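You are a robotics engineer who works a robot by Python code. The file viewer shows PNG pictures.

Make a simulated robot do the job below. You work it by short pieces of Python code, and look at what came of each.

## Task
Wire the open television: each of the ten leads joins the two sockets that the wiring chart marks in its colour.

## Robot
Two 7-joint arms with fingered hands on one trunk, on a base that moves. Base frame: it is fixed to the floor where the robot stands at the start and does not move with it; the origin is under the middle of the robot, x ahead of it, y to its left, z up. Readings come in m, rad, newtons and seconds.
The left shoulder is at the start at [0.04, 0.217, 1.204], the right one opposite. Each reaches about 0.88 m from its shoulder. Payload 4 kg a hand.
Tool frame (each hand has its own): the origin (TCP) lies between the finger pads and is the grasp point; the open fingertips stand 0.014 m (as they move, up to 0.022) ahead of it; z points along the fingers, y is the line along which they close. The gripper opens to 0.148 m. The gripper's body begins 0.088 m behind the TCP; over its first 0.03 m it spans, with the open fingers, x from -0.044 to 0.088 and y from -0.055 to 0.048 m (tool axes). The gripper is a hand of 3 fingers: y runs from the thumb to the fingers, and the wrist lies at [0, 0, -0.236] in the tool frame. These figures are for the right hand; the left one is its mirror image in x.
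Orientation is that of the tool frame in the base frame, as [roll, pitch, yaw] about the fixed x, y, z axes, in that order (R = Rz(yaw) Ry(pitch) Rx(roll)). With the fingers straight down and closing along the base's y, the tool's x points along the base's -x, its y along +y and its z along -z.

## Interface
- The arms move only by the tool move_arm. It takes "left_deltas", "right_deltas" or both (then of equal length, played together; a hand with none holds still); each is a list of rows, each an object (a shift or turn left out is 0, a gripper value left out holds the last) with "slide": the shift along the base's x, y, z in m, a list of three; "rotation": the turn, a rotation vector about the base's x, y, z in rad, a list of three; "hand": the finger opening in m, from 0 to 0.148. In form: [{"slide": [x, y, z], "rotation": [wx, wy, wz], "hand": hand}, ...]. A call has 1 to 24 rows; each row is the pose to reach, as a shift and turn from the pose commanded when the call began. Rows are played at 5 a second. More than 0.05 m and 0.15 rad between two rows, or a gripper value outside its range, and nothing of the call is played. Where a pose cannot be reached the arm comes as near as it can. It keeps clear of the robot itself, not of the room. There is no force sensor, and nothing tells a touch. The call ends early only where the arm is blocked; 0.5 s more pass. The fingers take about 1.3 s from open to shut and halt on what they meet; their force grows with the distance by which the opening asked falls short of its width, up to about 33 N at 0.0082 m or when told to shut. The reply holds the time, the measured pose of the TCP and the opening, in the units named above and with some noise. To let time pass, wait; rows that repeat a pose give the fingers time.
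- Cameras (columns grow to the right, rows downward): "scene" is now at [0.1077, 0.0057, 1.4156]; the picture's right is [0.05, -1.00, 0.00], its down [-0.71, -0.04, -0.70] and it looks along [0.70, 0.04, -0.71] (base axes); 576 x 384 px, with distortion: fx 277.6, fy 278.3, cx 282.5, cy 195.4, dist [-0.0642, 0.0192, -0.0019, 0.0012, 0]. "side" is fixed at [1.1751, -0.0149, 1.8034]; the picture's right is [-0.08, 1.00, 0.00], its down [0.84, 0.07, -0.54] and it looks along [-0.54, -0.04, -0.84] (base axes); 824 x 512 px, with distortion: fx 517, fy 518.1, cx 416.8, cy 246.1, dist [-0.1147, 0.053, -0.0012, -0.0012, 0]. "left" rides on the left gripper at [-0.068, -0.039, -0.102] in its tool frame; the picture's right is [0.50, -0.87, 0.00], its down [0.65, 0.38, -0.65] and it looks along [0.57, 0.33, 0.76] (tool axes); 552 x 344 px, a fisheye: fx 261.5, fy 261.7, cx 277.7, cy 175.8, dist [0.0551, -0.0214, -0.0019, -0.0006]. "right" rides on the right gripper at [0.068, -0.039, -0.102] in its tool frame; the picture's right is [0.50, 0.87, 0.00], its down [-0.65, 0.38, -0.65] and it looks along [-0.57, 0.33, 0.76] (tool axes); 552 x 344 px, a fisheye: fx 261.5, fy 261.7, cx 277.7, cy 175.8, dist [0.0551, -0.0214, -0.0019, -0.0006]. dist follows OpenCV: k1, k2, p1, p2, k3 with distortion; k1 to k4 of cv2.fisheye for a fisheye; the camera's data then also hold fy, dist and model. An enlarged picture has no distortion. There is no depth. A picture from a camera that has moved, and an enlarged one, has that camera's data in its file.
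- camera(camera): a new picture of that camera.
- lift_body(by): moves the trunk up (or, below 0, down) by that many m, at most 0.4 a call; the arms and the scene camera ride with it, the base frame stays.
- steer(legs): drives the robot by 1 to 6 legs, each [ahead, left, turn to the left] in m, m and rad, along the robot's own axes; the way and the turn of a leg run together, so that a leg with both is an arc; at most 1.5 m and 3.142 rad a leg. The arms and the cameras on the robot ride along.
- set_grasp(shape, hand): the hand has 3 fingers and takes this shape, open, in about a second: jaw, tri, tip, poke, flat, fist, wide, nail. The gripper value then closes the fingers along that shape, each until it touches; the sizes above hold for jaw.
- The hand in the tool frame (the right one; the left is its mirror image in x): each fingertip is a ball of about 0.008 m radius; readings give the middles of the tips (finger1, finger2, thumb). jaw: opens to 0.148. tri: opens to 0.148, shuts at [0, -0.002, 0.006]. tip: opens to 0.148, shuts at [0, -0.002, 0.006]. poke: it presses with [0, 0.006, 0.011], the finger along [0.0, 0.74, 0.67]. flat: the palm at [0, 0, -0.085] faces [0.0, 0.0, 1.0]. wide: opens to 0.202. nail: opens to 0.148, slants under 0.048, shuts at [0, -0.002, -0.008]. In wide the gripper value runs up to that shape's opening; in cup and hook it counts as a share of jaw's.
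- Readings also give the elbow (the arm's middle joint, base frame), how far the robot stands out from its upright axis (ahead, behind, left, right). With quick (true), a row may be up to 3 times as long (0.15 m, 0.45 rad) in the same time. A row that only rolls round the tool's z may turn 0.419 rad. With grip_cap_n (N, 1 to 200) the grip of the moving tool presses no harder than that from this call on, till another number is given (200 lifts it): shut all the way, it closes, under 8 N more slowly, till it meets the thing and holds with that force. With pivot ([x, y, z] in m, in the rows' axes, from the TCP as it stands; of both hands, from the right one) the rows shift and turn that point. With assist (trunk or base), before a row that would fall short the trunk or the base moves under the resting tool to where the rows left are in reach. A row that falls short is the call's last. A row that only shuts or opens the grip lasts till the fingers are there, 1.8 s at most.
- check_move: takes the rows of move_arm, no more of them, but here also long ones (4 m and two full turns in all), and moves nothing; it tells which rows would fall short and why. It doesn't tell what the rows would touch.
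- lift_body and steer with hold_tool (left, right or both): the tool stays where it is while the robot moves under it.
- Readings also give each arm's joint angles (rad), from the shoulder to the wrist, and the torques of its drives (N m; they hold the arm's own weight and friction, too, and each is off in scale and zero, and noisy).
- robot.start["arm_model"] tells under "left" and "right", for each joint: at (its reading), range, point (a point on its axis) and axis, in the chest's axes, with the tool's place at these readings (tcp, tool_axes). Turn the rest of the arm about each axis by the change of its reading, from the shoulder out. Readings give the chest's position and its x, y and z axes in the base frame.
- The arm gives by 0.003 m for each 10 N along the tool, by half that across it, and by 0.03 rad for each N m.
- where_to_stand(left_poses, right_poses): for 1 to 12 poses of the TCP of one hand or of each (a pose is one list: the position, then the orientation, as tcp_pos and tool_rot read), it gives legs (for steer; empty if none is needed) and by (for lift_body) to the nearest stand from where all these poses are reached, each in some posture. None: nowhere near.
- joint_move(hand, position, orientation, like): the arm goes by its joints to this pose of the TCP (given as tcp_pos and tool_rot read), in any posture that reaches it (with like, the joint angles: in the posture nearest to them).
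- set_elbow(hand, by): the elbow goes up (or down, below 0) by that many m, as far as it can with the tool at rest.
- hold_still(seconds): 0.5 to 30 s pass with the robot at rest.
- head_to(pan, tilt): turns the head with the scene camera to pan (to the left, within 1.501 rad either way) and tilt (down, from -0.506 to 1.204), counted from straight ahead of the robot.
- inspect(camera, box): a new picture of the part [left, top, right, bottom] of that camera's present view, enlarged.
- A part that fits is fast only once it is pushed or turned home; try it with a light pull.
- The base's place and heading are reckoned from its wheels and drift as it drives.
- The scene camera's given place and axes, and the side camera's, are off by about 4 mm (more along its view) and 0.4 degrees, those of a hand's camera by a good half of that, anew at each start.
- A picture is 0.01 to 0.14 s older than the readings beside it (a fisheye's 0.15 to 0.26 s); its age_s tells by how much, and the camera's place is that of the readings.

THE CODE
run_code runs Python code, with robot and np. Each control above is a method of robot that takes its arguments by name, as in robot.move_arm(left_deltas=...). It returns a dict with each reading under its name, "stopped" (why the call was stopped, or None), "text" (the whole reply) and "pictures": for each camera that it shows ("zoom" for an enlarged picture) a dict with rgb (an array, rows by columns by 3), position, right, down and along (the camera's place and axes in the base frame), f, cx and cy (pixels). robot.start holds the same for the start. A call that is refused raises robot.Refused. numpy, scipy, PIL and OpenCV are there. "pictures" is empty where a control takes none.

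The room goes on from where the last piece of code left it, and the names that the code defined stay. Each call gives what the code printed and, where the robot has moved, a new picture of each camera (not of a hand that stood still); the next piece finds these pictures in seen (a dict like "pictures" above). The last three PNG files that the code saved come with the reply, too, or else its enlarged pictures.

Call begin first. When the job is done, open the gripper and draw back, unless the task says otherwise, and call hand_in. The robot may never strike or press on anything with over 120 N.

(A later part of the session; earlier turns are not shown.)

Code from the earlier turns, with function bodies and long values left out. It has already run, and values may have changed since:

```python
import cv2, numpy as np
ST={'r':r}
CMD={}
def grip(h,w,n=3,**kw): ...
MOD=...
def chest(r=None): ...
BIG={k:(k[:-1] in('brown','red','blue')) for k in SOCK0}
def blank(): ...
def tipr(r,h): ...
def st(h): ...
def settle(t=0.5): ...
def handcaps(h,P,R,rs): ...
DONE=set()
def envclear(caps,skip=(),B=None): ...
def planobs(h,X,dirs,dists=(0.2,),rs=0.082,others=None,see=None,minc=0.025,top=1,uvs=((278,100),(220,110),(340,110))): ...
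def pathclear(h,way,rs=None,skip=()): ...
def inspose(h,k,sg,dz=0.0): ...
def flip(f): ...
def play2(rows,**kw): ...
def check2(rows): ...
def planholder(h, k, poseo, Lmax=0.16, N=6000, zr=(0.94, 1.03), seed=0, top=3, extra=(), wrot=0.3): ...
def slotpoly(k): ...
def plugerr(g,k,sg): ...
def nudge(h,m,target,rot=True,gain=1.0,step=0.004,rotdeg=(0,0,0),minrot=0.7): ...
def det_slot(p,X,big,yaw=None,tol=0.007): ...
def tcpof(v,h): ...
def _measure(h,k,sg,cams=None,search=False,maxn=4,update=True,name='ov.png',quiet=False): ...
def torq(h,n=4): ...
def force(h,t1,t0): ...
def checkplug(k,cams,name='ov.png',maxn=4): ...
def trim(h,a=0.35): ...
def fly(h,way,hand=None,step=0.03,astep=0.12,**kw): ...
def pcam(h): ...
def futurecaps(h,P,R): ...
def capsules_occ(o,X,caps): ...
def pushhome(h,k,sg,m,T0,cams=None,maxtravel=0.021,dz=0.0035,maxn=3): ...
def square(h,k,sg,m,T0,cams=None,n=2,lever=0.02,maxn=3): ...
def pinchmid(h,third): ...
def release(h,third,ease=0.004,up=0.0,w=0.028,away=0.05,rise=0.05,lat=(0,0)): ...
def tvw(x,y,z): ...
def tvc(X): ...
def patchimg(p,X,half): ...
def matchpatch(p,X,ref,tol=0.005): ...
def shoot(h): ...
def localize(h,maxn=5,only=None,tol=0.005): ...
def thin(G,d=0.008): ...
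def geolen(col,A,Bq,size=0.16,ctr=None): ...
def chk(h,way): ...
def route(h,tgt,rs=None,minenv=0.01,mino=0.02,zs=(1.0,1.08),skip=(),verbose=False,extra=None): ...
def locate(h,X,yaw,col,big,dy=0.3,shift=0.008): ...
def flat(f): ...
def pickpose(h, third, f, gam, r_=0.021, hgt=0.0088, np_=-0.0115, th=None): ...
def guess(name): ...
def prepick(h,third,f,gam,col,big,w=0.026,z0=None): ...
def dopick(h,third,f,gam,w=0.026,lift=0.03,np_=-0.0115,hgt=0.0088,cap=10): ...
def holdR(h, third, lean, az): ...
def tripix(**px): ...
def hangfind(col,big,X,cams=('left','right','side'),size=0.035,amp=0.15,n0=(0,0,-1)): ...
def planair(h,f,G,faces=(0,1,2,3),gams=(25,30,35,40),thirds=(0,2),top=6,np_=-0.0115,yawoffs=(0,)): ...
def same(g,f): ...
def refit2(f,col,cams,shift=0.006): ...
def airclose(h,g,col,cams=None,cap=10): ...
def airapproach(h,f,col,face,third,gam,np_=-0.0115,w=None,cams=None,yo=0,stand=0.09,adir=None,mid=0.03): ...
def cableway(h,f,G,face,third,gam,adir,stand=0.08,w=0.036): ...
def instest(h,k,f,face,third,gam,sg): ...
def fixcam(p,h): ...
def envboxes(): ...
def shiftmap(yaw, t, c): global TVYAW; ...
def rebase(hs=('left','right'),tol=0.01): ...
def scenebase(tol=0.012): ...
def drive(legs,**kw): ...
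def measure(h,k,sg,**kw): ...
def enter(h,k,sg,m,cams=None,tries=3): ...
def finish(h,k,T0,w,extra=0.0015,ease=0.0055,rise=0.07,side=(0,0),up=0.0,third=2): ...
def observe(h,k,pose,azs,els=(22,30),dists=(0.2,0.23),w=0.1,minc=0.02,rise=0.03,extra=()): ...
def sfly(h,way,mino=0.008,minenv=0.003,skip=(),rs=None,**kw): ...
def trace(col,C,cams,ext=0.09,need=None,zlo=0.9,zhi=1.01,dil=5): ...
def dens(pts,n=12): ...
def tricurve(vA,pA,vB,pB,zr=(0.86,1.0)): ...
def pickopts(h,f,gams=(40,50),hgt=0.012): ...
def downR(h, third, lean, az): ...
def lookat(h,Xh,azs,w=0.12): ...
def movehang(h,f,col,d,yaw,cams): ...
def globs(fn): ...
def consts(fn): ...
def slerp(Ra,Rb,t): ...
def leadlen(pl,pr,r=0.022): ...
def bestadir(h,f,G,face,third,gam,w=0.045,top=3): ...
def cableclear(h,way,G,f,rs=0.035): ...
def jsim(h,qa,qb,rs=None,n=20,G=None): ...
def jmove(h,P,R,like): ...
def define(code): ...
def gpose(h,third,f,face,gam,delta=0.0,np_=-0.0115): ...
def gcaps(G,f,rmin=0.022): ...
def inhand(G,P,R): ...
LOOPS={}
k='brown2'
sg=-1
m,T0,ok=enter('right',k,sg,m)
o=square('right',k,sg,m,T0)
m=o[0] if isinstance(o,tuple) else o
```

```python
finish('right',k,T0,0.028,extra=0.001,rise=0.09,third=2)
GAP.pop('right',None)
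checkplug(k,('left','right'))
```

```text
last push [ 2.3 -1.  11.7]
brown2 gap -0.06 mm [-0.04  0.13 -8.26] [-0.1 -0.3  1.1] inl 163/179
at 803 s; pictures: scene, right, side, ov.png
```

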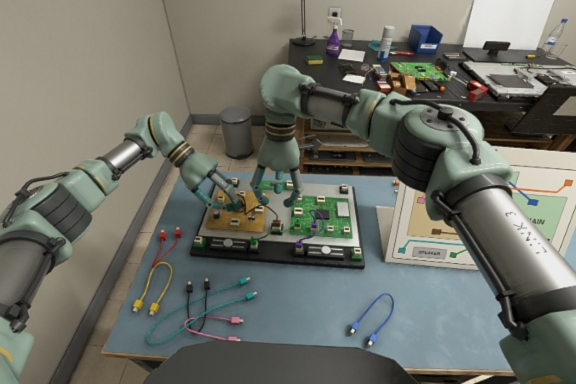

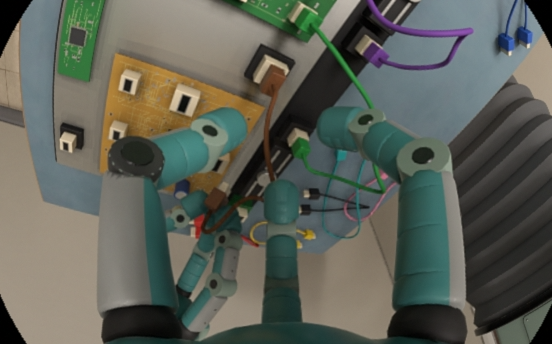

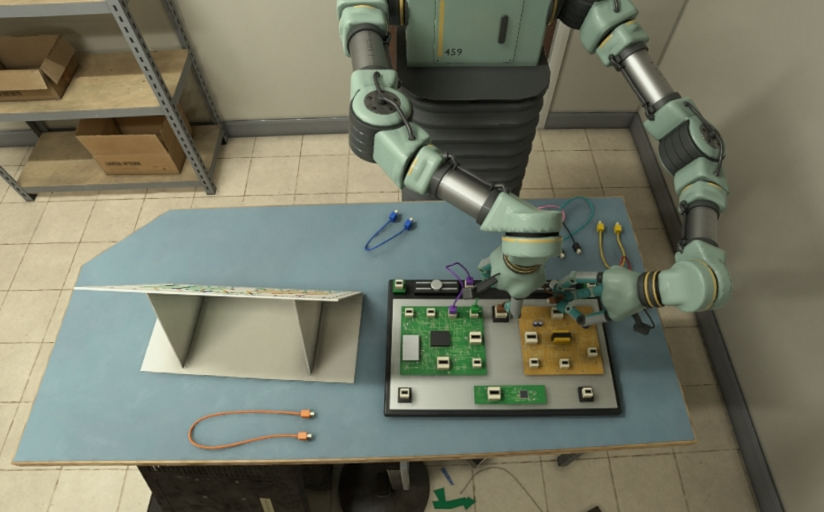

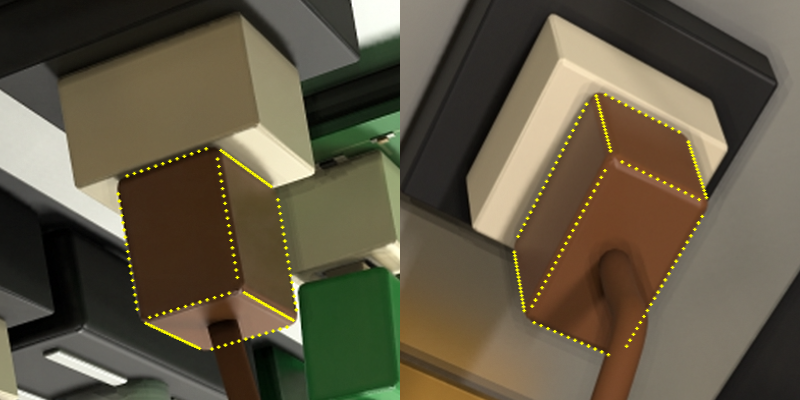

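```python
print(consts(observe),consts(planobs))
k='brown1';sg=1
Pi,Ri=inspose('left',k,sg,0.016)
print(envclear(handcaps('left',*inspose('left',k,sg,0.0),tipr(ST['r'],'left')),skip=(k,)),loopclear('left',*inspose('left',k,sg,0.0)))
LOOPS['brown']=np.array([tvw(*p) for p in [(60,5,912),(60,10,945),(60,40,985),(60,80,990),(62,105,960),(63,115,912)]])
way=observe('right',k,(Pi,Ri),(100,115,130,145,60),extra=loopcaps())
print(way)
blank()
```

```text
[('observe', ('planobs', 'SOCK', 'dirv', 'np', 'radians', 'futurecaps', 'OTHER', 'list', 'route', 'print', 'round', 'tvc', 'CT'), [None, (0, 0, 0.004), 2, 0.008, 6, ('dists', 'rs', 'others', 'minc', 'top'), (1.04,), 0.015, ('rs', 'zs', 'minenv'), 'observer', 'cam', 0, 'no observer'])] [('planobs', ('nowcaps', 'OTHER', 'spheres', 'TR', 'ST', 'np', 'array', 'envboxes', 'segocc', 'camposes', 'append', 'linalg', 'norm', 'logR', 'T', 'sort', 'handcaps', 'envclear', 'capclear', 'bodycaps', 'ikpath', 'mkrows', 'armcaps', 'len'), [None, 'r', '_joint angles', 0.0, (2, 2), -0.25, 2, 0.5, 1, ('key',), 250, ('B',), 0, 0.03, 0.1, 0.35, -1]), ('<lambda>', (), [None, 0])]
(0.0079, 'cap') {'green': 0.059, 'purple': 0.162}
route 1 {'ik': True, 'env': (0.0339, 'frame'), 'other': 0.0281, 'arm': (0.1591, 'chart'), 'q': array([ 1.52,  0.13, -1.91,  2.03,  1.09, -1.53, -0.33])}
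observer [0.6394 0.1542 0.9434] cam [ -49.  -49. 1015.]
[(array([0.6394, 0.1542, 0.9434]), array([[ 0.013 , -0.8502,  0.5263],
       [-0.9172,  0.1994,  0.3448],
       [-0.3981, -0.4872, -0.7773]]))]
at 803 s; pictures: scene, side, blank.png
```

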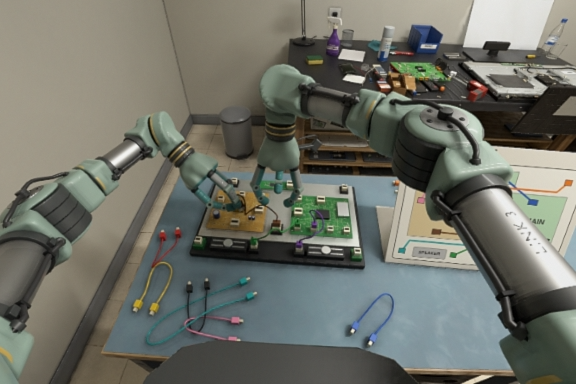

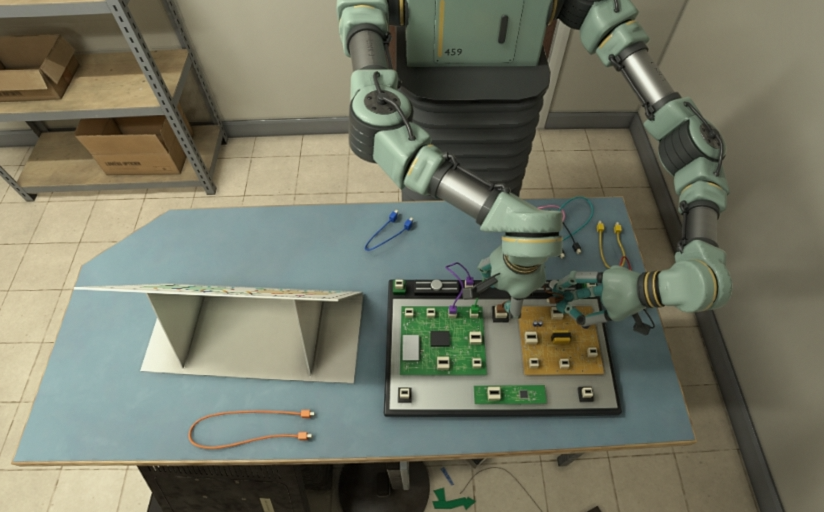

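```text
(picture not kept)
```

```python
define('''
def lclear(h,way,rs=None,skip=()):
    LC=loopcaps(skip)
    if not LC: return 9
    rs=tipr(ST['r'],h) if rs is None else [rs]*3
    rows=mkrows(*CMD[h],way,step=0.012,astep=0.1)
    return round(min(capclear(handcaps(h,r[0],r[1],rs),LC) for r in rows),3)
''')
for azs in ((115,130),(145,160)):
    way=observe('right',k,(Pi,Ri),azs,extra=loopcaps(),els=(24,32))
    if way: print(lclear('right',way,0.058),way[-1][1][:,2].round(2));W=way if azs[0]==115 else W;W2=way
blank()
```

```text
no observer
no observer
at 803 s; pictures: blank.png
```

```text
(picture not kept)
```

```python
define('''
def planeye(h,k,poseo=None,N=20000,r=0.02,azr=(0,360),elr=(15,40),dr=(0.17,0.27),wrot=0.25,top=3,seed=0,minenv=0.02,X=None,skiploops=()):
    """free hand as observer; azr: where the camera is, seen from the socket"""
    rng=np.random.default_rng(seed);o=OTHER[h];rs=[r]*3;B=envboxes()
    if poseo is None: oc=nowcaps(o)
    else:
        qo,ok=ik(o,*poseo,np.array(ST['r'][o+'_joint angles']));oc=handcaps(o,*poseo,tipr(ST['r'],o))+armcaps(o,qo)+handcaps(o,poseo[0]+np.array([0,0,0.04]),poseo[1],tipr(ST['r'],o))
    So=spheres(oc);X=SOCK[k] if X is None else X;T=[X+np.array([0,0,0.002]),X+np.array([0,0,0.007])]
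    own=spheres(handcaps(h,np.zeros(3),np.eye(3),rs)[:9]);LC=loopcaps(skiploops);cand=[];Rc=CMD[h][1]
    nb=[(SOCK[s]+np.array([0,0,0.002]),SOCK[s]+np.array([0,0,0.012]),0.009) for s in DONE if s!=k]
    if nb: So=np.vstack([So,spheres(nb)])
    for i in range(N):
        az=np.radians(rng.uniform(*azr));el=np.radians(rng.uniform(*elr));d=rng.uniform(*dr)
        C=X+d*np.array([np.cos(az)*np.cos(el),np.sin(az)*np.cos(el),np.sin(el)]);u=(X-C)/d
        v=np.array([np.tan(rng.uniform(-0.7,0.7)),np.tan(rng.uniform(-0.48,-0.1)),1.0]);v/=np.linalg.norm(v);vt=CT[h][1]@v
        ax=np.cross(vt,u);R=cv2.Rodrigues(u*rng.uniform(0,6.283))[0]@cv2.Rodrigues(ax/np.linalg.norm(ax)*np.arccos(np.clip(vt@u,-1,1)))[0]
        if R[2,2]>-0.15: continue
        P=C-R@CT[h][0]
        if P[2]<0.93: continue
        vis=min(min(segocc(CT[h][0],R.T@(t-P),own) for t in T)-0.004,min(segocc(C,t,So) for t in T),0.007)
        if vis<0.002: continue
        sc=vis*100-wrot*np.linalg.norm(logR(R@Rc.T))-0.015*max(np.degrees(el)-25,0)-3*(d-0.2)
        cand.append((sc,P,R,vis,np.degrees(el),d,np.degrees(az)))
    cand.sort(key=lambda c:-c[0]);out=[];q0=np.array(ST['r'][h+'_joint angles'])
    for c in cand[:1500]:
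        P,R=c[1:3];hc=handcaps(h,P,R,rs)
        if (LC and capclear(hc,LC)<0.015) or capclear(hc,oc)<0.025 or envclear(hc,B=B)[0]<minenv: continue
        qs,ok=ikpath(h,mkrows(*CMD[h],[(P,R)],step=0.1,astep=0.3),q=q0.copy())
        if not ok: continue
        q=qs[-1];ac=armcaps(h,q)
        if envclear(ac,B=B)[0]<0.04 or capclear(ac,oc)<0.03 or (LC and capclear(ac,LC)<0.02): continue
        if min((q-MOD[h]['rng'][:,0]).min(),(MOD[h]['rng'][:,1]-q).min())<0.08 or np.sign(q[5])!=np.sign(q0[5]) or abs(q[5])<0.4: continue
        print('eye',tvc(P).round(),R[:,2].round(2),'vis %.4f el %.0f dist %.2f az %.0f'%c[3:7],'rot %.0f'%np.degrees(np.linalg.norm(logR(R@Rc.T))),q.round(2));out.append((P,R))
        if len(out)>=top: break
    if not out: print('no eye of',len(cand))
    return out
def over(h,tgt,rs=None,z=1.04,skip=(),minl=0.008,mino=0.015,minenv=0.008):
    """way to tgt: straight, or rising to z first; checked against room, other hand and loops"""
    Pc,Rc=CMD[h];P,R=tgt;ways=[[tgt]]
    for zz in (z,z+0.04,z+0.09):
        ways.append([(np.r_[Pc[:2],max(zz,Pc[2])],Rc),(np.r_[P[:2],max(zz,P[2])],R),tgt])
    c0=pathclear(h,[(Pc+np.array([0,0,1e-4]),Rc)],rs=rs,skip=skip);l0=lclear(h,[(Pc+np.array([0,0,1e-4]),Rc)],rs)
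    for w in ways:
        c=pathclear(h,w,rs=rs,skip=skip);l=lclear(h,w,rs)
        if c['ik'] and c['env'][0]>min(minenv,c0['env'][0]-0.002) and c['other']>min(mino,c0['other']-0.002) and c['arm'][0]>0.025 and l>min(minl,l0-0.002) and chk(h,w).startswith('every'):
            print('way',len(w),c,l);return w
    print('no way',c,l);return None
''')
E=planeye('right',k,(Pi,Ri),azr=(-120,20))
w=over('right',E[0],rs=0.02) if E else None
blank()
```

```text
eye [ 32.  52. 970.] [-0.52  0.47 -0.71] vis 0.0070 el 29 dist 0.19 az -64 rot 41 [ 1.34 -0.01 -1.37  0.65  2.68 -1.92 -2.13]
eye [-50.  82. 945.] [-0.15  0.41 -0.9 ] vis 0.0070 el 34 dist 0.19 az -112 rot 24 [ 1.42  0.18 -1.64  1.6   1.95 -1.25 -1.27]
eye [153.  57. 967.] [-0.02  0.7  -0.71] vis 0.0070 el 23 dist 0.22 az -61 rot 53 [ 1.33  0.12 -1.4   0.8   2.28 -1.19 -1.73]
no way {'ik': True, 'env': (0.0402, 'plug_green2'), 'other': 0.0195, 'arm': (0.1111, 'chart'), 'q': array([ 1.28, -0.03, -1.17,  0.65,  2.53, -2.03, -2.05])} -0.006
at 803 s; pictures: blank.png
```

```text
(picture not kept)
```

```python
Pc,Rc=CMD['right']
sfly('right',[(Pc+np.array([0,0,0.05]),Rc)],step=0.015);grip('right',0.025,n=2)
w=over('right',E[2],z=1.05)
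if w: sfly('right',w,step=0.02);st('right')
```

```text
way 1 {'ik': True, 'env': (0.051, 'yellow1'), 'other': 0.0449, 'arm': (0.0761, 'chart'), 'q': array([ 1.33,  0.12, -1.39,  0.8 ,  2.27, -1.2 , -1.73])} 0.031
right tcp [0.8145, 0.1734, 0.9665] q [1.33, 0.126, -1.401, 0.834, 2.26, -1.178, -1.719] elbow [0.6004, -0.1746, 1.1642] w 0.0253 tips r [0.0196 0.0206 0.0204]
at 809 s; pictures: scene, right, side
```

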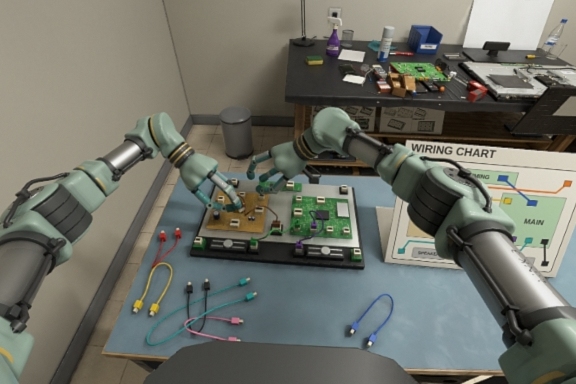

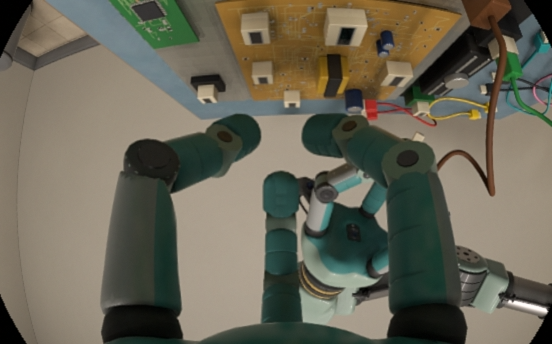

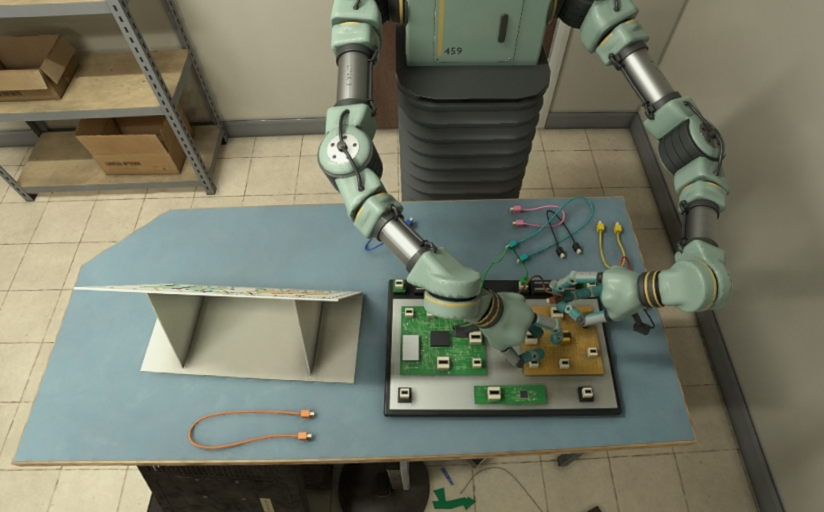

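```python
way=[(Pi+np.array([0,0,0.03]),Ri),(Pi+np.array([0,0,0.003]),Ri)]
print(pathclear('left',way),chk('left',way))
sfly('left',way,step=0.008,astep=0.07);settle(0.6);trim('left')
m=measure('left',k,sg,search=True)
```

```text
{'ik': True, 'env': (0.021, 'brown1'), 'other': 0.0366, 'arm': (0.1923, 'cap'), 'q': array([ 1.25,  0.62, -1.3 ,  1.41, -2.09,  1.67, -0.35])} every row is in reach
P [0.7208 0.2188 0.9152] n [ 0.0082 -0.0359 -0.9994] w [-0.0569  0.9977 -0.0363] inl 112/125 rms 0.052 [ 0.1297  0.0064 -0.1048 -0.1275 -0.0132  0.105 ]
tip [ 0.27 -3.18 11.37] rot [-2.1 -0.3 -1.1] inl 112/125 offs 0.13 in hand [ 0.72 -3.02  0.1 ] [-1.8 -0.5 -1.1] creep 2.0 [4, 4]
at 814 s; pictures: scene, left, side, ov.png
```

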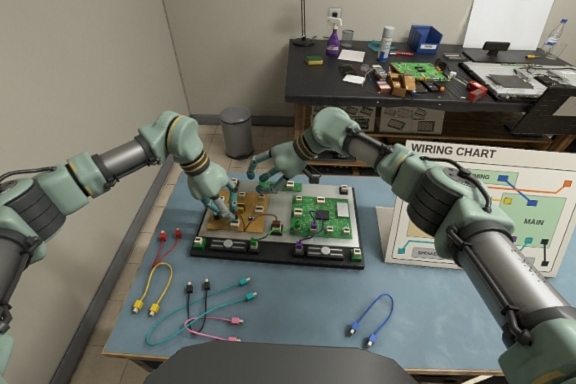

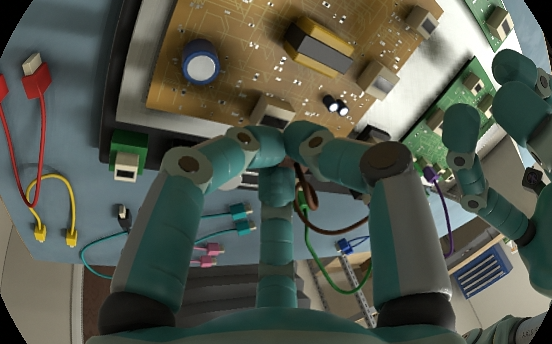

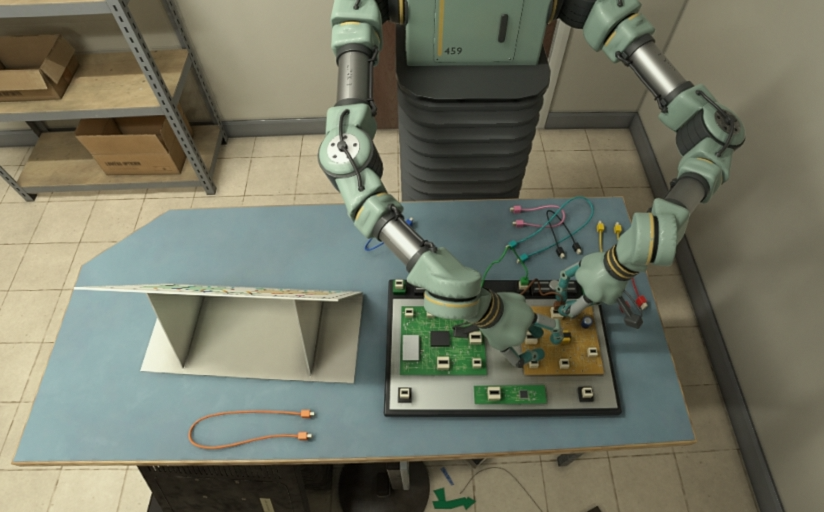

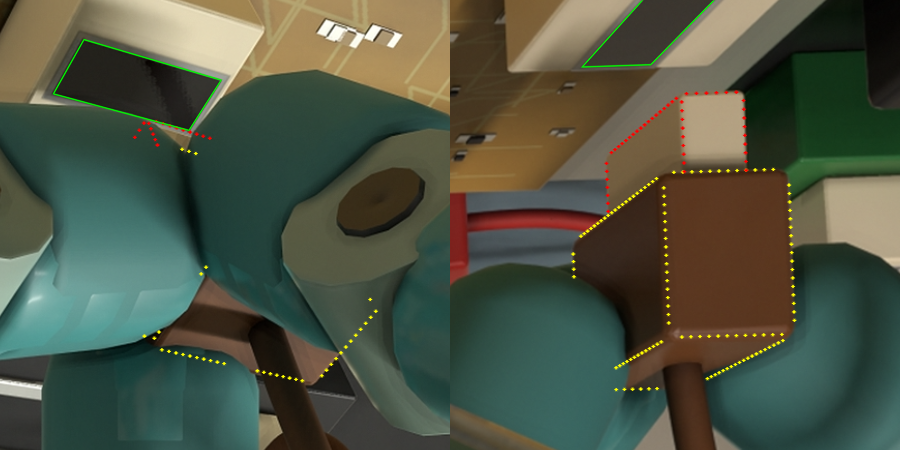

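```python
print(envclear(handcaps('left',*inspose('left',k,sg,0.0),tipr(ST['r'],'left')),skip=(k,)))
m,T0,ok=enter('left',k,sg,m);print(ok)
if ok: m,F=pushhome('left',k,sg,m,T0)
```

```text
(0.0084, 'cap')
tip [-0.83  1.36  3.19] rot [ 0.2  0.4 -0.5] inl 102/121 offs 0.03 in hand [-0.32  0.22 -0.17] [ 0.   0.4 -0.1] creep 1.5 [4, 4]
tip [-0.39  0.19  2.58] rot [ 0.4  0.4 -0.5] inl 100/119 offs 0.05 in hand [-0.08 -0.07  0.01] [ 0.2  0.  -0. ] creep 2.5 [4, 4]
tip [ 0.31 -0.53 -1.72] rot [-1.5  1.  -0.7] inl 90/99 offs 0.12 in hand [-0.01 -0.39  0.55] [-1.9  0.6 -0.2] creep 0.9 [4, 4]
  F [0.6 0.8 3.2]
entered
True
tip [-0.08  0.18 -2.33] rot [-2.2  2.9 -1.5] inl 62/91 offs 0.07 in hand [-0.45 -0.6   1.42] [-2.4  2.7 -1. ] creep 1.0 [3, 3]
P [0.7208 0.2219 0.9015] n [-0.0255 -0.0798 -0.9968] w [-0.0677  0.9947 -0.0778] inl 85/95 rms 0.054 [ 0.1019 -0.0175 -0.0651 -0.1023  0.0171  0.0687]
tip [ 0.19 -0.39 -2.29] rot [-4.5  1.8 -0.6] inl 85/95 offs 0.1 in hand [-0.35 -0.85  1.45] [-4.7  1.5 -0.2] creep 1.0 [3, 3]
  travel 3.5 F [-0.4  2.7  7. ]
tip [ 0.13 -0.16 -4.19] rot [-4.1  1.8 -0. ] inl 75/93 offs 0.09 in hand [-0.18  0.14  0.26] [0.3 0.1 0.6] creep 0.9 [3, 3]
  travel 7.0 F [-0.8  3.6 10. ]
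tip [ 0.19 -0.39 -8.  ] rot [-3.   1.5 -0.4] inl 69/80 offs 0.1 in hand [ 0.09  0.19 -0.26] [ 1.2 -0.4 -0.3] creep 2.3 [3, 3]
  travel 10.5 F [-0.6  2.2  8.7]
at 833 s; pictures: scene, left, side, ov.png
```

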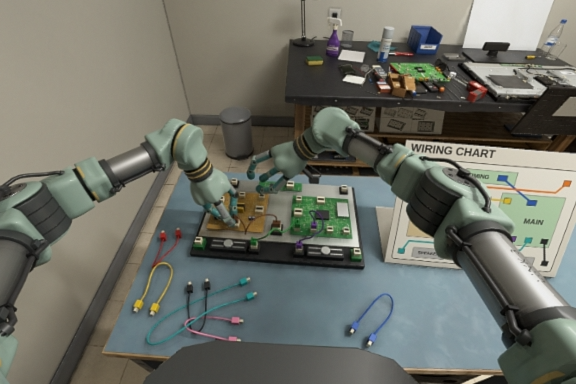

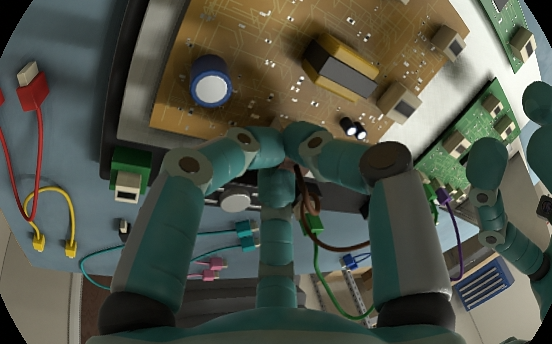

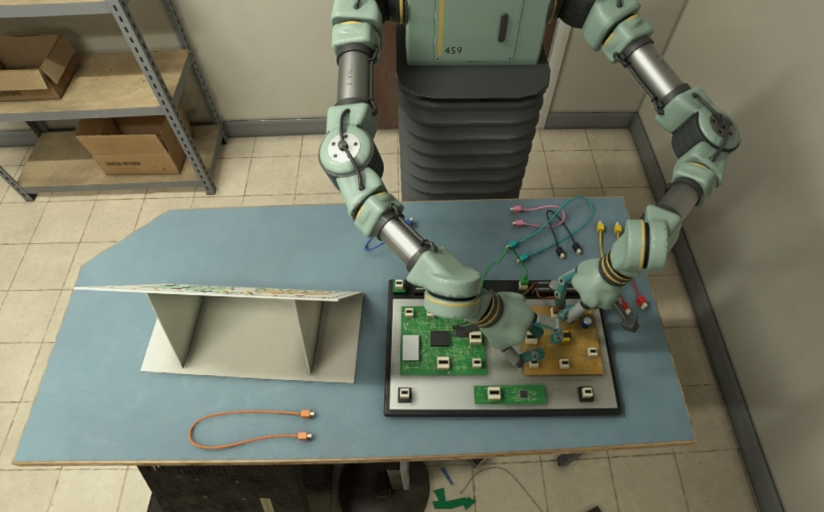

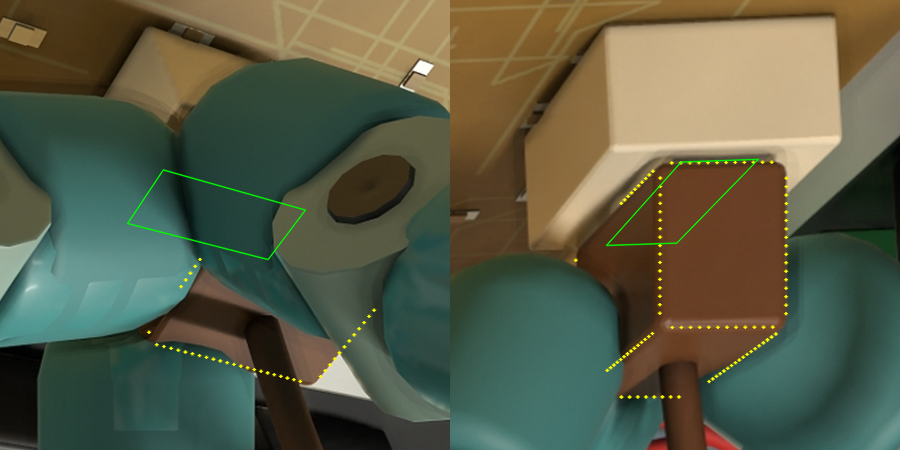

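```python
o=square('left',k,sg,m,T0);m=o[0] if isinstance(o,tuple) else o
finish('left',k,T0,0.026,extra=0.0015,rise=0.08,third=0,side=(0,0.0))
GAP.pop('left',None)
checkplug(k,('left','right'))
```

```text
tip [ 0.35 -0.26 -8.25] rot [ 0.6  0.7 -1.6] inl 52/64 offs 0.12 in hand [ 0.2  -0.09  0.07] [ 1.2  0.3 -1.8] creep 1.5 [3, 3]
  F [-2.   3.4  8.5]
last push [-1.8  2.9 11.3]
brown1 gap -0.24 mm [-0.03 -0.13 -8.44] [ 0.3 -0.1 -0. ] inl 183/189
at 845 s; pictures: scene, left, side, ov.png
```

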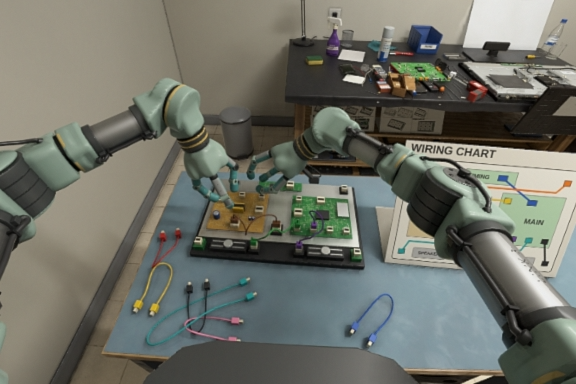

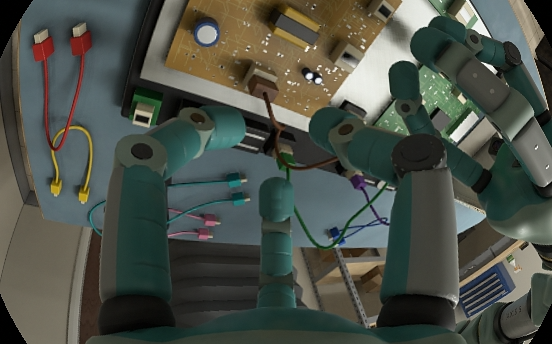

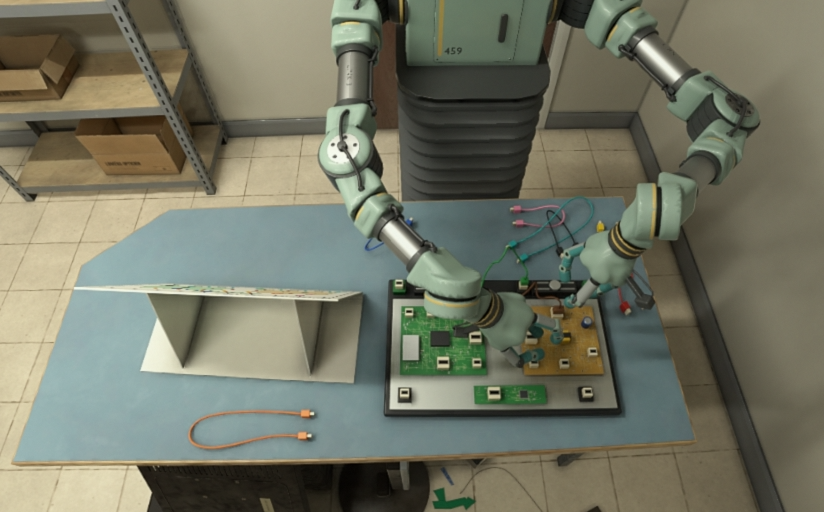

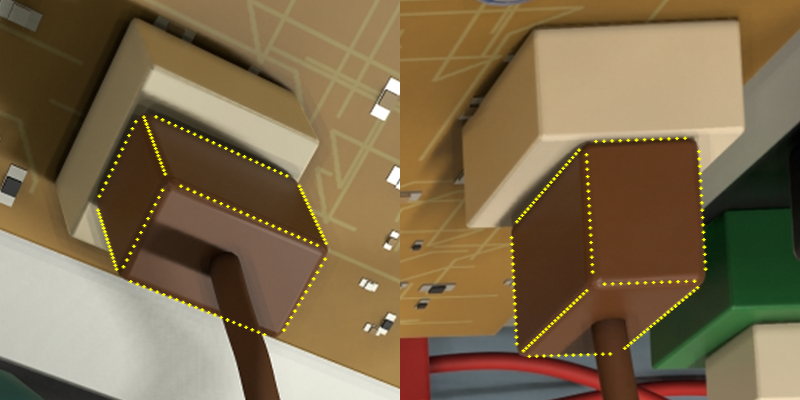

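```python
for h in ('left','right'):
    Pc,Rc=CMD[h];sfly(h,[(Pc+np.array([-0.02 if h=='right' else 0,0,0.09 if h=='right' else 0.05]),Rc)],step=0.02)
define('''
def sockopts(k,done,gams=(12,20,28,40),hands=('left','right')):
    keep=set(DONE);DONE.clear();DONE.update(done);B=envboxes();DONE.clear();DONE.update(keep)
    big=k in BIG or k[:-1] in BIG;f=dict(P=SOCK[k],R=sockR(1),D=DIM[big])
    for h in hands:
        sh=chest()[0]+chest()[1]@MOD[h]['pt'][1]
        for face in range(4):
            s=''
            for gm in gams:
                P,R=grasp2(h,2,f,np.radians(gm),np_=-0.0105,roll=face*np.pi/2)[:2]
                W=P-0.236*R[:,2];th=f['D'][0] if face%2==0 else f['D'][1];r=(th/2+0.0065)/0.866
                e=envclear(handcaps(h,P,R,[r,r,0.008]),skip=(k,),B=B);d=np.linalg.norm(W+np.array([0,0,0.02])-sh)
                s+='  g%d %s %4.1f %-12s'%(gm,'ok ' if d<0.635 else '%.2f'%d,e[0]*1000,e[1])
            a=R@fdirs(h)[2]
            print(k,h[0],'az%4d'%np.degrees(np.arctan2(a[1],a[0])),s)
''')
print(BIG,chest()[0]+chest()[1]@MOD['left']['pt'][1],[(b[0] if isinstance(b,(list,tuple)) else b) for b in envboxes()])
done=set(DONE)
for c in ('blue','red','yellow','orange','pink','black','teal'):
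    for i in '12': sockopts(c+i,done,gams=(14,22,30))
    done|={c+'1',c+'2'}
```

```text
low1 l az  94   g14 ok   7.6 plug_red1     g22 ok   6.5 orange1       g30 ok   1.5 orange1     
yellow1 l az   4   g14 0.70  8.6 power         g22 0.73  6.4 power         g30 0.77  4.2 power       
yellow1 l az -85   g14 0.65  7.6 plug_red1     g22 0.66  7.2 power         g30 0.67  5.4 power       
yellow1 l az-175   g14 ok  -7.3 plug_red1     g22 ok  -10.2 plug_red1     g30 ok  -14.9 plug_red1   
yellow1 r az  94   g14 0.73  7.6 plug_red1     g22 0.74  6.5 orange1       g30 0.76  1.5 orange1     
yellow1 r az   4   g14 0.75  8.6 power         g22 0.78  6.4 power         g30 0.81  4.2 power       
yellow1 r az -85   g14 0.67  7.6 plug_red1     g22 0.66  7.2 power         g30 0.65  5.4 power       
yellow1 r az-175   g14 ok  -7.3 plug_red1     g22 ok  -10.2 plug_red1     g30 ok  -14.9 plug_red1   
yellow2 l az  94   g14 0.64  7.6 plug_red2     g22 0.64  7.2 main          g30 0.64  5.4 main        
yellow2 l az   4   g14 0.73  8.6 main          g22 0.76  6.4 main          g30 0.79  4.2 main        
yellow2 l az -85   g14 0.69  0.3 plug_blue1    g22 0.70 -4.7 plug_blue1    g30 0.72 -11.4 plug_blue1  
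yellow2 l az-175   g14 ok  -7.3 plug_red2     g22 ok  -10.1 plug_red2     g30 ok  -15.0 plug_red2   
yellow2 r az  94   g14 0.67  7.6 plug_red2     g22 0.69  7.2 main          g30 0.71  5.4 main        
yellow2 r az   4   g14 0.71  8.6 main          g22 0.75  6.4 main          g30 0.78  4.2 main        
yellow2 r az -85   g14 ok   0.3 plug_blue1    g22 ok  -4.7 plug_blue1    g30 ok  -11.4 plug_blue1  
yellow2 r az-175   g14 ok  -7.3 plug_red2     g22 ok  -10.1 plug_red2     g30 ok  -15.0 plug_red2   
orange1 l az  94   g14 ok   9.2 power         g22 ok   7.2 power         g30 0.64  5.4 power       
orange1 l az   4   g14 0.70  8.6 power         g22 0.73  6.4 power         g30 0.76  4.2 power       
orange1 l az -85   g14 0.64 -0.8 plug_yellow1  g22 0.65 -6.8 plug_yellow1  g30 0.66 -11.5 plug_yellow1
orange1 l az-175   g14 ok  -3.6 trafo         g22 ok  -9.1 trafo         g30 ok  -11.0 trafo       
orange1 r az  94   g14 0.76  9.2 power         g22 0.78  7.2 power         g30 0.80  5.4 power       
orange1 r az   4   g14 0.78  8.6 power         g22 0.81  6.4 power         g30 0.84  4.2 power       
orange1 r az -85   g14 0.69 -0.8 plug_yellow1  g22 0.68 -6.8 plug_yellow1  g30 0.67 -11.5 plug_yellow1
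orange1 r az-175   g14 0.67 -3.6 trafo         g22 0.64 -9.1 trafo         g30 ok  -11.0 trafo       
orange2 l az  94   g14 0.74 16.2 plate         g22 0.73 14.2 plate         g30 0.72 12.4 plate       
orange2 l az   4   g14 0.83 15.6 plate         g22 0.86 13.4 plate         g30 0.89 11.2 plate       
orange2 l az -85   g14 0.80 10.8 chart         g22 0.82  5.3 chart         g30 0.83  5.0 chart       
orange2 l az-175   g14 0.71 14.4 main          g22 0.68 10.4 main          g30 0.66  5.4 main        
orange2 r az  94   g14 0.69 16.2 plate         g22 0.70 14.2 plate         g30 0.71 12.4 plate       
orange2 r az   4   g14 0.74 15.6 plate         g22 0.77 13.4 plate         g30 0.81 11.2 plate       
orange2 r az -85   g14 0.67 10.8 chart         g22 0.67  5.3 chart         g30 0.67  5.0 chart       
orange2 r az-175   g14 ok  14.4 main          g22 ok  10.4 main          g30 ok   5.4 main        
pink1 l az  94   g14 ok   9.2 power         g22 ok   7.2 power         g30 ok   5.4 power       
pink1 l az   4   g14 0.67  8.6 power         g22 0.71  6.4 power         g30 0.74  4.2 power       
pink1 l az -85   g14 ok   7.8 trafo         g22 ok   6.7 trafo         g30 ok   5.4 power       
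pink1 l az-175   g14 ok   5.7 cap           g22 ok   1.0 cap           g30 ok  -3.4 cap         
pink1 r az  94   g14 0.78  9.2 power         g22 0.80  7.2 power         g30 0.82  5.4 power       
pink1 r az   4   g14 0.79  8.6 power         g22 0.82  6.4 power         g30 0.85  4.2 power       
pink1 r az -85   g14 0.70  7.8 trafo         g22 0.69  6.7 trafo         g30 0.67  5.4 power       
pink1 r az-175   g14 0.68  5.7 cap           g22 0.66  1.0 cap           g30 0.64 -3.4 cap         
pink2 l az  94   g14 0.69 16.2 plate         g22 0.69 14.2 plate         g30 0.70 12.4 plate       
pink2 l az   4   g14 0.75 15.6 plate         g22 0.78 13.4 plate         g30 0.81 11.2 plate       
pink2 l az -85   g14 0.69 16.2 plate         g22 0.69 14.2 plate         g30 0.70 12.4 plate       
pink2 l az-175   g14 ok  14.6 power         g22 ok  10.4 power         g30 ok   5.4 power       
pink2 r az  94   g14 0.82 16.2 plate         g22 0.85 14.2 plate         g30 0.87 12.4 plate       
pink2 r az   4   g14 0.85 15.6 plate         g22 0.88 13.4 plate         g30 0.90 11.2 plate       
pink2 r az -85   g14 0.76 16.2 plate         g22 0.74 14.2 plate         g30 0.73 12.4 plate       
pink2 r az-175   g14 0.73 14.6 power         g22 0.71 10.4 power         g30 0.69  5.4 power       
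black1 l az  94   g14 ok   4.9 teal1         g22 ok   0.6 teal1         g30 ok  -4.3 teal1       
black1 l az   4   g14 0.68  8.6 main          g22 0.71  4.7 can           g30 0.74  0.5 can         
black1 l az -85   g14 0.66  7.6 chart         g22 0.69 -8.5 chart         g30 0.71 -23.3 chart       
black1 l az-175   g14 ok   8.6 main          g22 ok   6.4 main          g30 ok   4.2 main        
black1 r az  94   g14 ok   4.9 teal1         g22 ok   0.6 teal1         g30 ok  -4.3 teal1       
black1 r az   4   g14 ok   8.6 main          g22 ok   4.7 can           g30 0.65  0.5 can         
black1 r az -85   g14 ok   7.6 chart         g22 ok  -8.5 chart         g30 ok  -23.3 chart       
black1 r az-175   g14 ok   8.6 main          g22 ok   6.4 main          g30 ok   4.2 main        
black2 l az  94   g14 ok  10.7 spkR          g22 ok   7.3 spkR          g30 ok   3.5 spkR        
black2 l az   4   g14 0.64 14.1 spkR          g22 0.67 12.4 main          g30 0.70  7.6 main        
black2 l az -85   g14 ok  -15.7 chart         g22 0.65 -22.0 chart         g30 0.68 -26.8 chart       
black2 l az-175   g14 ok  14.1 spkR          g22 ok  14.2 spkR          g30 ok  14.2 spkR        
black2 r az  94   g14 ok  10.7 spkR          g22 ok   7.3 spkR          g30 ok   3.5 spkR        
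black2 r az   4   g14 ok  -20.7 chart         g22 ok  -17.9 chart         g30 ok  -1.1 chart       
black2 r az -85   g14 ok  22.1 plate         g22 ok  19.4 chart         g30 ok  14.7 chart       
black2 r az-175   g14 ok  14.1 spkR          g22 ok  14.2 spkR          g30 ok  14.2 spkR        
teal1 l az  94   g14 ok  -10.9 plug_purple1  g22 ok  -12.7 plug_purple1  g30 ok  -15.3 plug_purple1
teal1 l az   4   g14 0.66 -0.7 plug_purple1  g22 0.69 -0.4 plug_purple1  g30 0.72 -0.2 plug_purple1
teal1 l az -85   g14 0.64 -10.9 plug_black1   g22 0.66 -12.7 plug_black1   g30 0.68 -15.3 plug_black1 
teal1 l az-175   g14 ok  -0.7 plug_purple1  g22 ok  -0.4 plug_purple1  g30 ok  -0.2 plug_purple1
teal1 r az  94   g14 ok  -10.9 plug_purple1  g22 ok  -12.7 plug_purple1  g30 ok  -15.3 plug_purple1
teal1 r az   4   g14 ok  -0.7 plug_purple1  g22 ok  -0.4 plug_purple1  g30 0.66 -0.2 plug_purple1
teal1 r az -85   g14 ok  -10.9 plug_black1   g22 ok  -12.7 plug_black1   g30 ok  -15.3 plug_black1 
teal1 r az-175   g14 ok  -0.7 plug_purple1  g22 ok  -0.4 plug_purple1  g30 ok  -0.2 plug_purple1
teal2 l az  94   g14 ok  22.1 plate         g22 ok  22.2 plate         g30 ok  22.2 plate       
teal2 l az   4   g14 ok  14.1 spkL          g22 ok  12.4 power         g30 ok   7.6 power       
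teal2 l az -85   g14 ok  10.7 spkL          g22 ok   7.3 spkL          g30 ok   3.5 spkL        
teal2 l az-175   g14 ok  14.1 spkL          g22 ok  14.2 spkL          g30 ok  14.2 spkL        
teal2 r az  94   g14 0.69 22.1 plate         g22 0.72 22.2 plate         g30 0.74 22.2 plate       
teal2 r az   4   g14 0.69 14.1 spkL          g22 0.72 12.4 power         g30 0.74  7.6 power       
teal2 r az -85   g14 ok  10.7 spkL          g22 ok   7.3 spkL          g30 ok   3.5 spkL        
teal2 r az-175   g14 ok  14.1 spkL          g22 ok  14.2 spkL          g30 ok  14.2 spkL
at 848 s; pictures: scene, right, left, side
```

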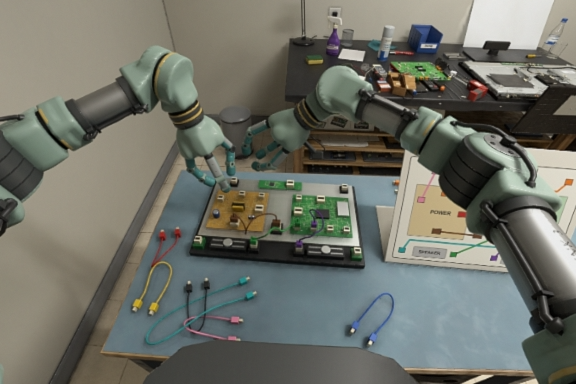

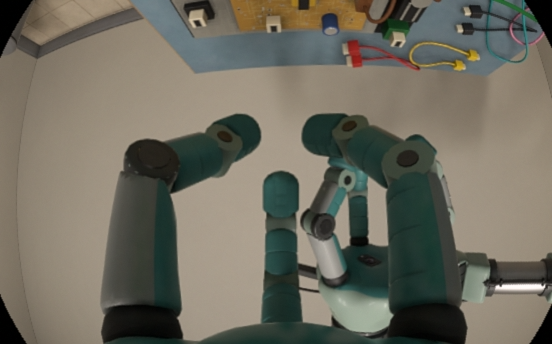

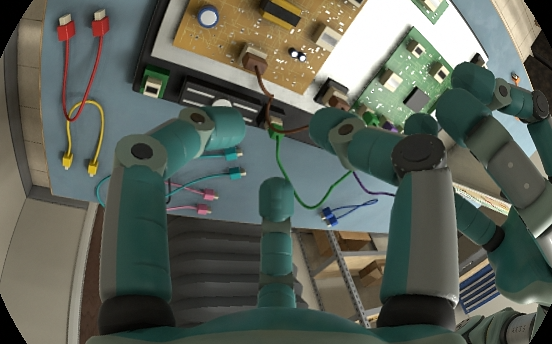

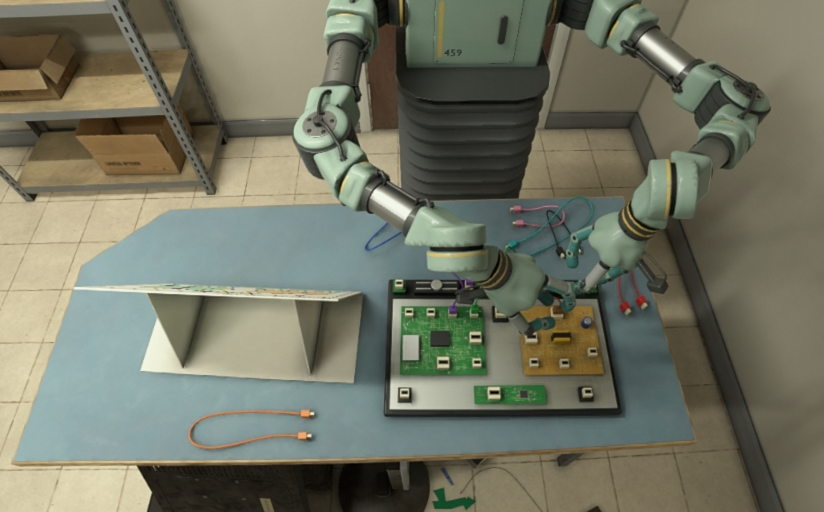

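```python
print(BIG,chest()[0]+chest()[1]@MOD['left']['pt'][1])
done=set(DONE)
for c in ('red','yellow','blue'):
    sockopts(c+'1',done,gams=(14,22,30),hands=('right',) if c=='blue' else ('left',));sockopts(c+'2',done,gams=(14,22,30),hands=('left','right') if c=='blue' else ('right',))
    done|={c+'1',c+'2'}
for b in envboxes():
    if b[0] in ('trafo','cap','can','chart') or 'cap' in b[0] or 'chip' in b[0]: print(b[0],tvc(b[1]).round(),(np.array(b[3])*1000).round())
```

```text
{'black2': False, 'purple2': False, 'green2': False, 'teal2': False, 'black1': False, 'teal1': False, 'purple1': False, 'green1': False, 'brown2': True, 'brown1': True, 'red2': True, 'red1': True, 'blue1': True, 'yellow2': False, 'yellow1': False, 'orange1': False, 'pink1': False, 'orange2': False, 'blue2': True, 'pink2': False} [0.1992 0.2336 1.2403]
red1 l az  94   g14 ok  -3.0 trafo         g22 ok  -8.1 trafo         g30 ok  -9.9 trafo       
red1 l az   4   g14 0.65  6.1 yellow1       g22 0.69  0.8 yellow1       g30 0.72 -3.4 yellow1     
red1 l az -85   g14 ok   9.2 power         g22 ok   7.2 power         g30 ok   5.4 power       
red1 l az-175   g14 ok   4.4 caps          g22 ok   2.1 caps          g30 ok   0.0 caps        
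red2 r az  94   g14 ok   9.2 main          g22 0.65  7.2 main          g30 0.66  5.4 main        
red2 r az   4   g14 0.67  6.1 yellow2       g22 0.70  0.8 yellow2       g30 0.73 -3.4 yellow2     
red2 r az -85   g14 ok   9.2 main          g22 ok   7.2 main          g30 ok   5.4 main        
red2 r az-175   g14 ok  -6.7 plug_green1   g22 ok  -9.2 plug_green1   g30 ok  -14.1 plug_green1 
yellow1 l az  94   g14 ok   7.6 plug_red1     g22 ok   6.5 orange1       g30 ok   1.5 orange1     
yellow1 l az   4   g14 0.70  8.6 power         g22 0.73  6.4 power         g30 0.77  4.2 power       
yellow1 l az -85   g14 0.65  7.6 plug_red1     g22 0.66  7.2 power         g30 0.67  5.4 power       
yellow1 l az-175   g14 ok  -7.3 plug_red1     g22 ok  -10.2 plug_red1     g30 ok  -14.9 plug_red1   
yellow2 r az  94   g14 0.67  7.6 plug_red2     g22 0.69  7.2 main          g30 0.71  5.4 main        
yellow2 r az   4   g14 0.71  8.6 main          g22 0.75  6.4 main          g30 0.78  4.2 main        
yellow2 r az -85   g14 ok   7.6 plug_red2     g22 ok   7.2 main          g30 ok   2.9 blue1       
yellow2 r az-175   g14 ok  -7.3 plug_red2     g22 ok  -10.1 plug_red2     g30 ok  -15.0 plug_red2   
blue1 r az  94   g14 0.65  2.5 plug_yellow2  g22 0.66 -3.6 plug_yellow2  g30 0.68 -8.4 plug_yellow2
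blue1 r az   4   g14 0.70  8.6 main          g22 0.73  6.4 main          g30 0.76  4.2 main        
blue1 r az -85   g14 ok   9.2 main          g22 ok  -0.5 chart         g30 ok  -31.2 chart       
blue1 r az-175   g14 ok   8.6 main          g22 ok   5.1 chip          g30 ok   0.4 chip        
blue2 l az  94   g14 0.69  9.2 timing        g22 0.69  7.2 timing        g30 0.69  5.4 timing      
blue2 l az   4   g14 0.77  8.6 timing        g22 0.81  6.4 timing        g30 0.84  4.2 timing      
blue2 l az -85   g14 0.73  9.2 timing        g22 0.74  7.2 timing        g30 0.76  5.4 timing      
blue2 l az-175   g14 0.64  8.6 timing        g22 ok   6.4 timing        g30 ok   4.2 timing      
blue2 r az  94   g14 0.74  9.2 timing        g22 0.75  7.2 timing        g30 0.77  5.4 timing      
blue2 r az   4   g14 0.78  8.6 timing        g22 0.81  6.4 timing        g30 0.84  4.2 timing      
blue2 r az -85   g14 0.69  9.2 timing        g22 0.69  7.2 timing        g30 0.68  5.4 timing      
blue2 r az-175   g14 0.65  8.6 timing        g22 ok   6.4 timing        g30 ok   4.2 timing      
cap [ 85. 170. 876.] [10. 10. 26.]
trafo [116. 115. 878.] [14. 19. 28.]
caps [ 86.  75. 872.] [ 5. 10. 22.]
can [ 136. -170.  872.] [25. 15. 22.]
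chip [ 116. -115.  870.] [16. 18. 20.]
chart [  67. -481.  982.] [  6. 218. 158.]
at 848 s; pictures: none, as the robot has not moved
```

```python
print(consts(prepick),consts(dopick),consts(pickopts),consts(trace),consts(guess))
Pc,Rc=CMD['right']
w=over('right',(np.array([0.64,-0.06,1.12]),Rc),z=1.1)
if w: sfly('right',w)
st('right');st('left')
for nm in ('redA','redB'): print(nm);pickopts('left',guess(nm),gams=(48,),hgt=0.0125)
```

```text
[('prepick', ('pickpose', 'flat', 'route', 'grip', 'fly', 'settle', 'trim', 'st', 'locate', 'np', 'arctan2', 'show', 'print'), [None, 2, 0.008, ('r_',), 0.028, (0, 0, 0.008), (0, 0, 0.04), 0.022, ('rs',), 10, ('n', 'grip_cap_n'), 0.012, ('step',), 0.5, 'P', 'R', 'D', (1, 2), (0, 2), 0.1, 0.005, ('dy', 'shift'), 'vs first fix', 1000])] [('dopick', ('pickpose', 'flat', 'go', 'np', 'r_', 'settle', 'print', 'TR', 'ST', 'CMD', 'cos', 'upd', 'robot', 'move_arm', 'grip', 'array', 'round', 'T', 'tolist', 'INH', 'st'), [None, 2, 0.008, ('r_', 'np_', 'hgt'), (0, 0, 0.013), 0, 0.004, ('step',), 'at grasp', 'r', 1000, 'D', 0.0045, 0.5, '_deltas', ((0, 0.5), (0.3, 1), (0.7, 1), (1, 1), (1, 1)), ('slide', 'hand'), 'grip_cap_n', (0, 0, -0.001), 0.0, ('hand',), 3, ('n',), 'tips in plug', '_fingertips', 'R', 'P', 1, 0.006, ()])] [('pickopts', ('np', 'array', 'ST', 'pickpose', 'radians', 'copy', 'abs', 'ik', 'append', 'min', 'MOD', 'max', 'print', 'envclear', 'handcaps', 'round', 'armcaps'), [None, 'r', '_joint angles', (0, 2), ('hgt',), (0, 2.1, -2.1, 4.2, -4.2), 6, 3, 'rng', ('key',), 1, 0.021, ('table',), ('skip',), 2]), ('<lambda>', (), [None, 0])] [('trace', ('view', 'carve', 'np', 'r_', 'thin'), [None, 2, 0.0015, ('need', 'dil', 'res'), 0.01])] [('guess', ('PP', 'DIM', 'plugR', 'dict', 'np', 'r_', 'ZT'), [None, -1, ('brown', 'red', 'blue'),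 2, 1, ('P', 'R', 'D')])]
way 1 {'ik': True, 'env': (0.0919, 'chart'), 'other': 0.0302, 'arm': (0.1071, 'chart'), 'q': array([ 1.59,  0.99, -1.43,  2.01,  2.36, -1.2 , -1.27])} 0.063
right tcp [0.639, -0.062, 1.119] q [1.541, 1.0, -1.367, 2.025, 2.346, -1.225, -1.236] elbow [0.4951, -0.4622, 1.2384] w 0.0253 tips r [0.0196 0.0206 0.0204]
left tcp [0.7217, 0.2326, 1.0413] q [1.508, 0.628, -1.358, 1.503, -2.075, 1.869, -0.286] elbow [0.4876, 0.4567, 1.2277] w 0.0391 tips r [0.0265 0.0266 0.0269]
redA
left 0 48 (0.0026, 'frame') None
left 2 48 (0.0026, 'frame') None
redB
left 0 48 (0.0259, 'frame') None
left 2 48 (0.0259, 'frame') None
at 852 s; pictures: scene, right, side
```

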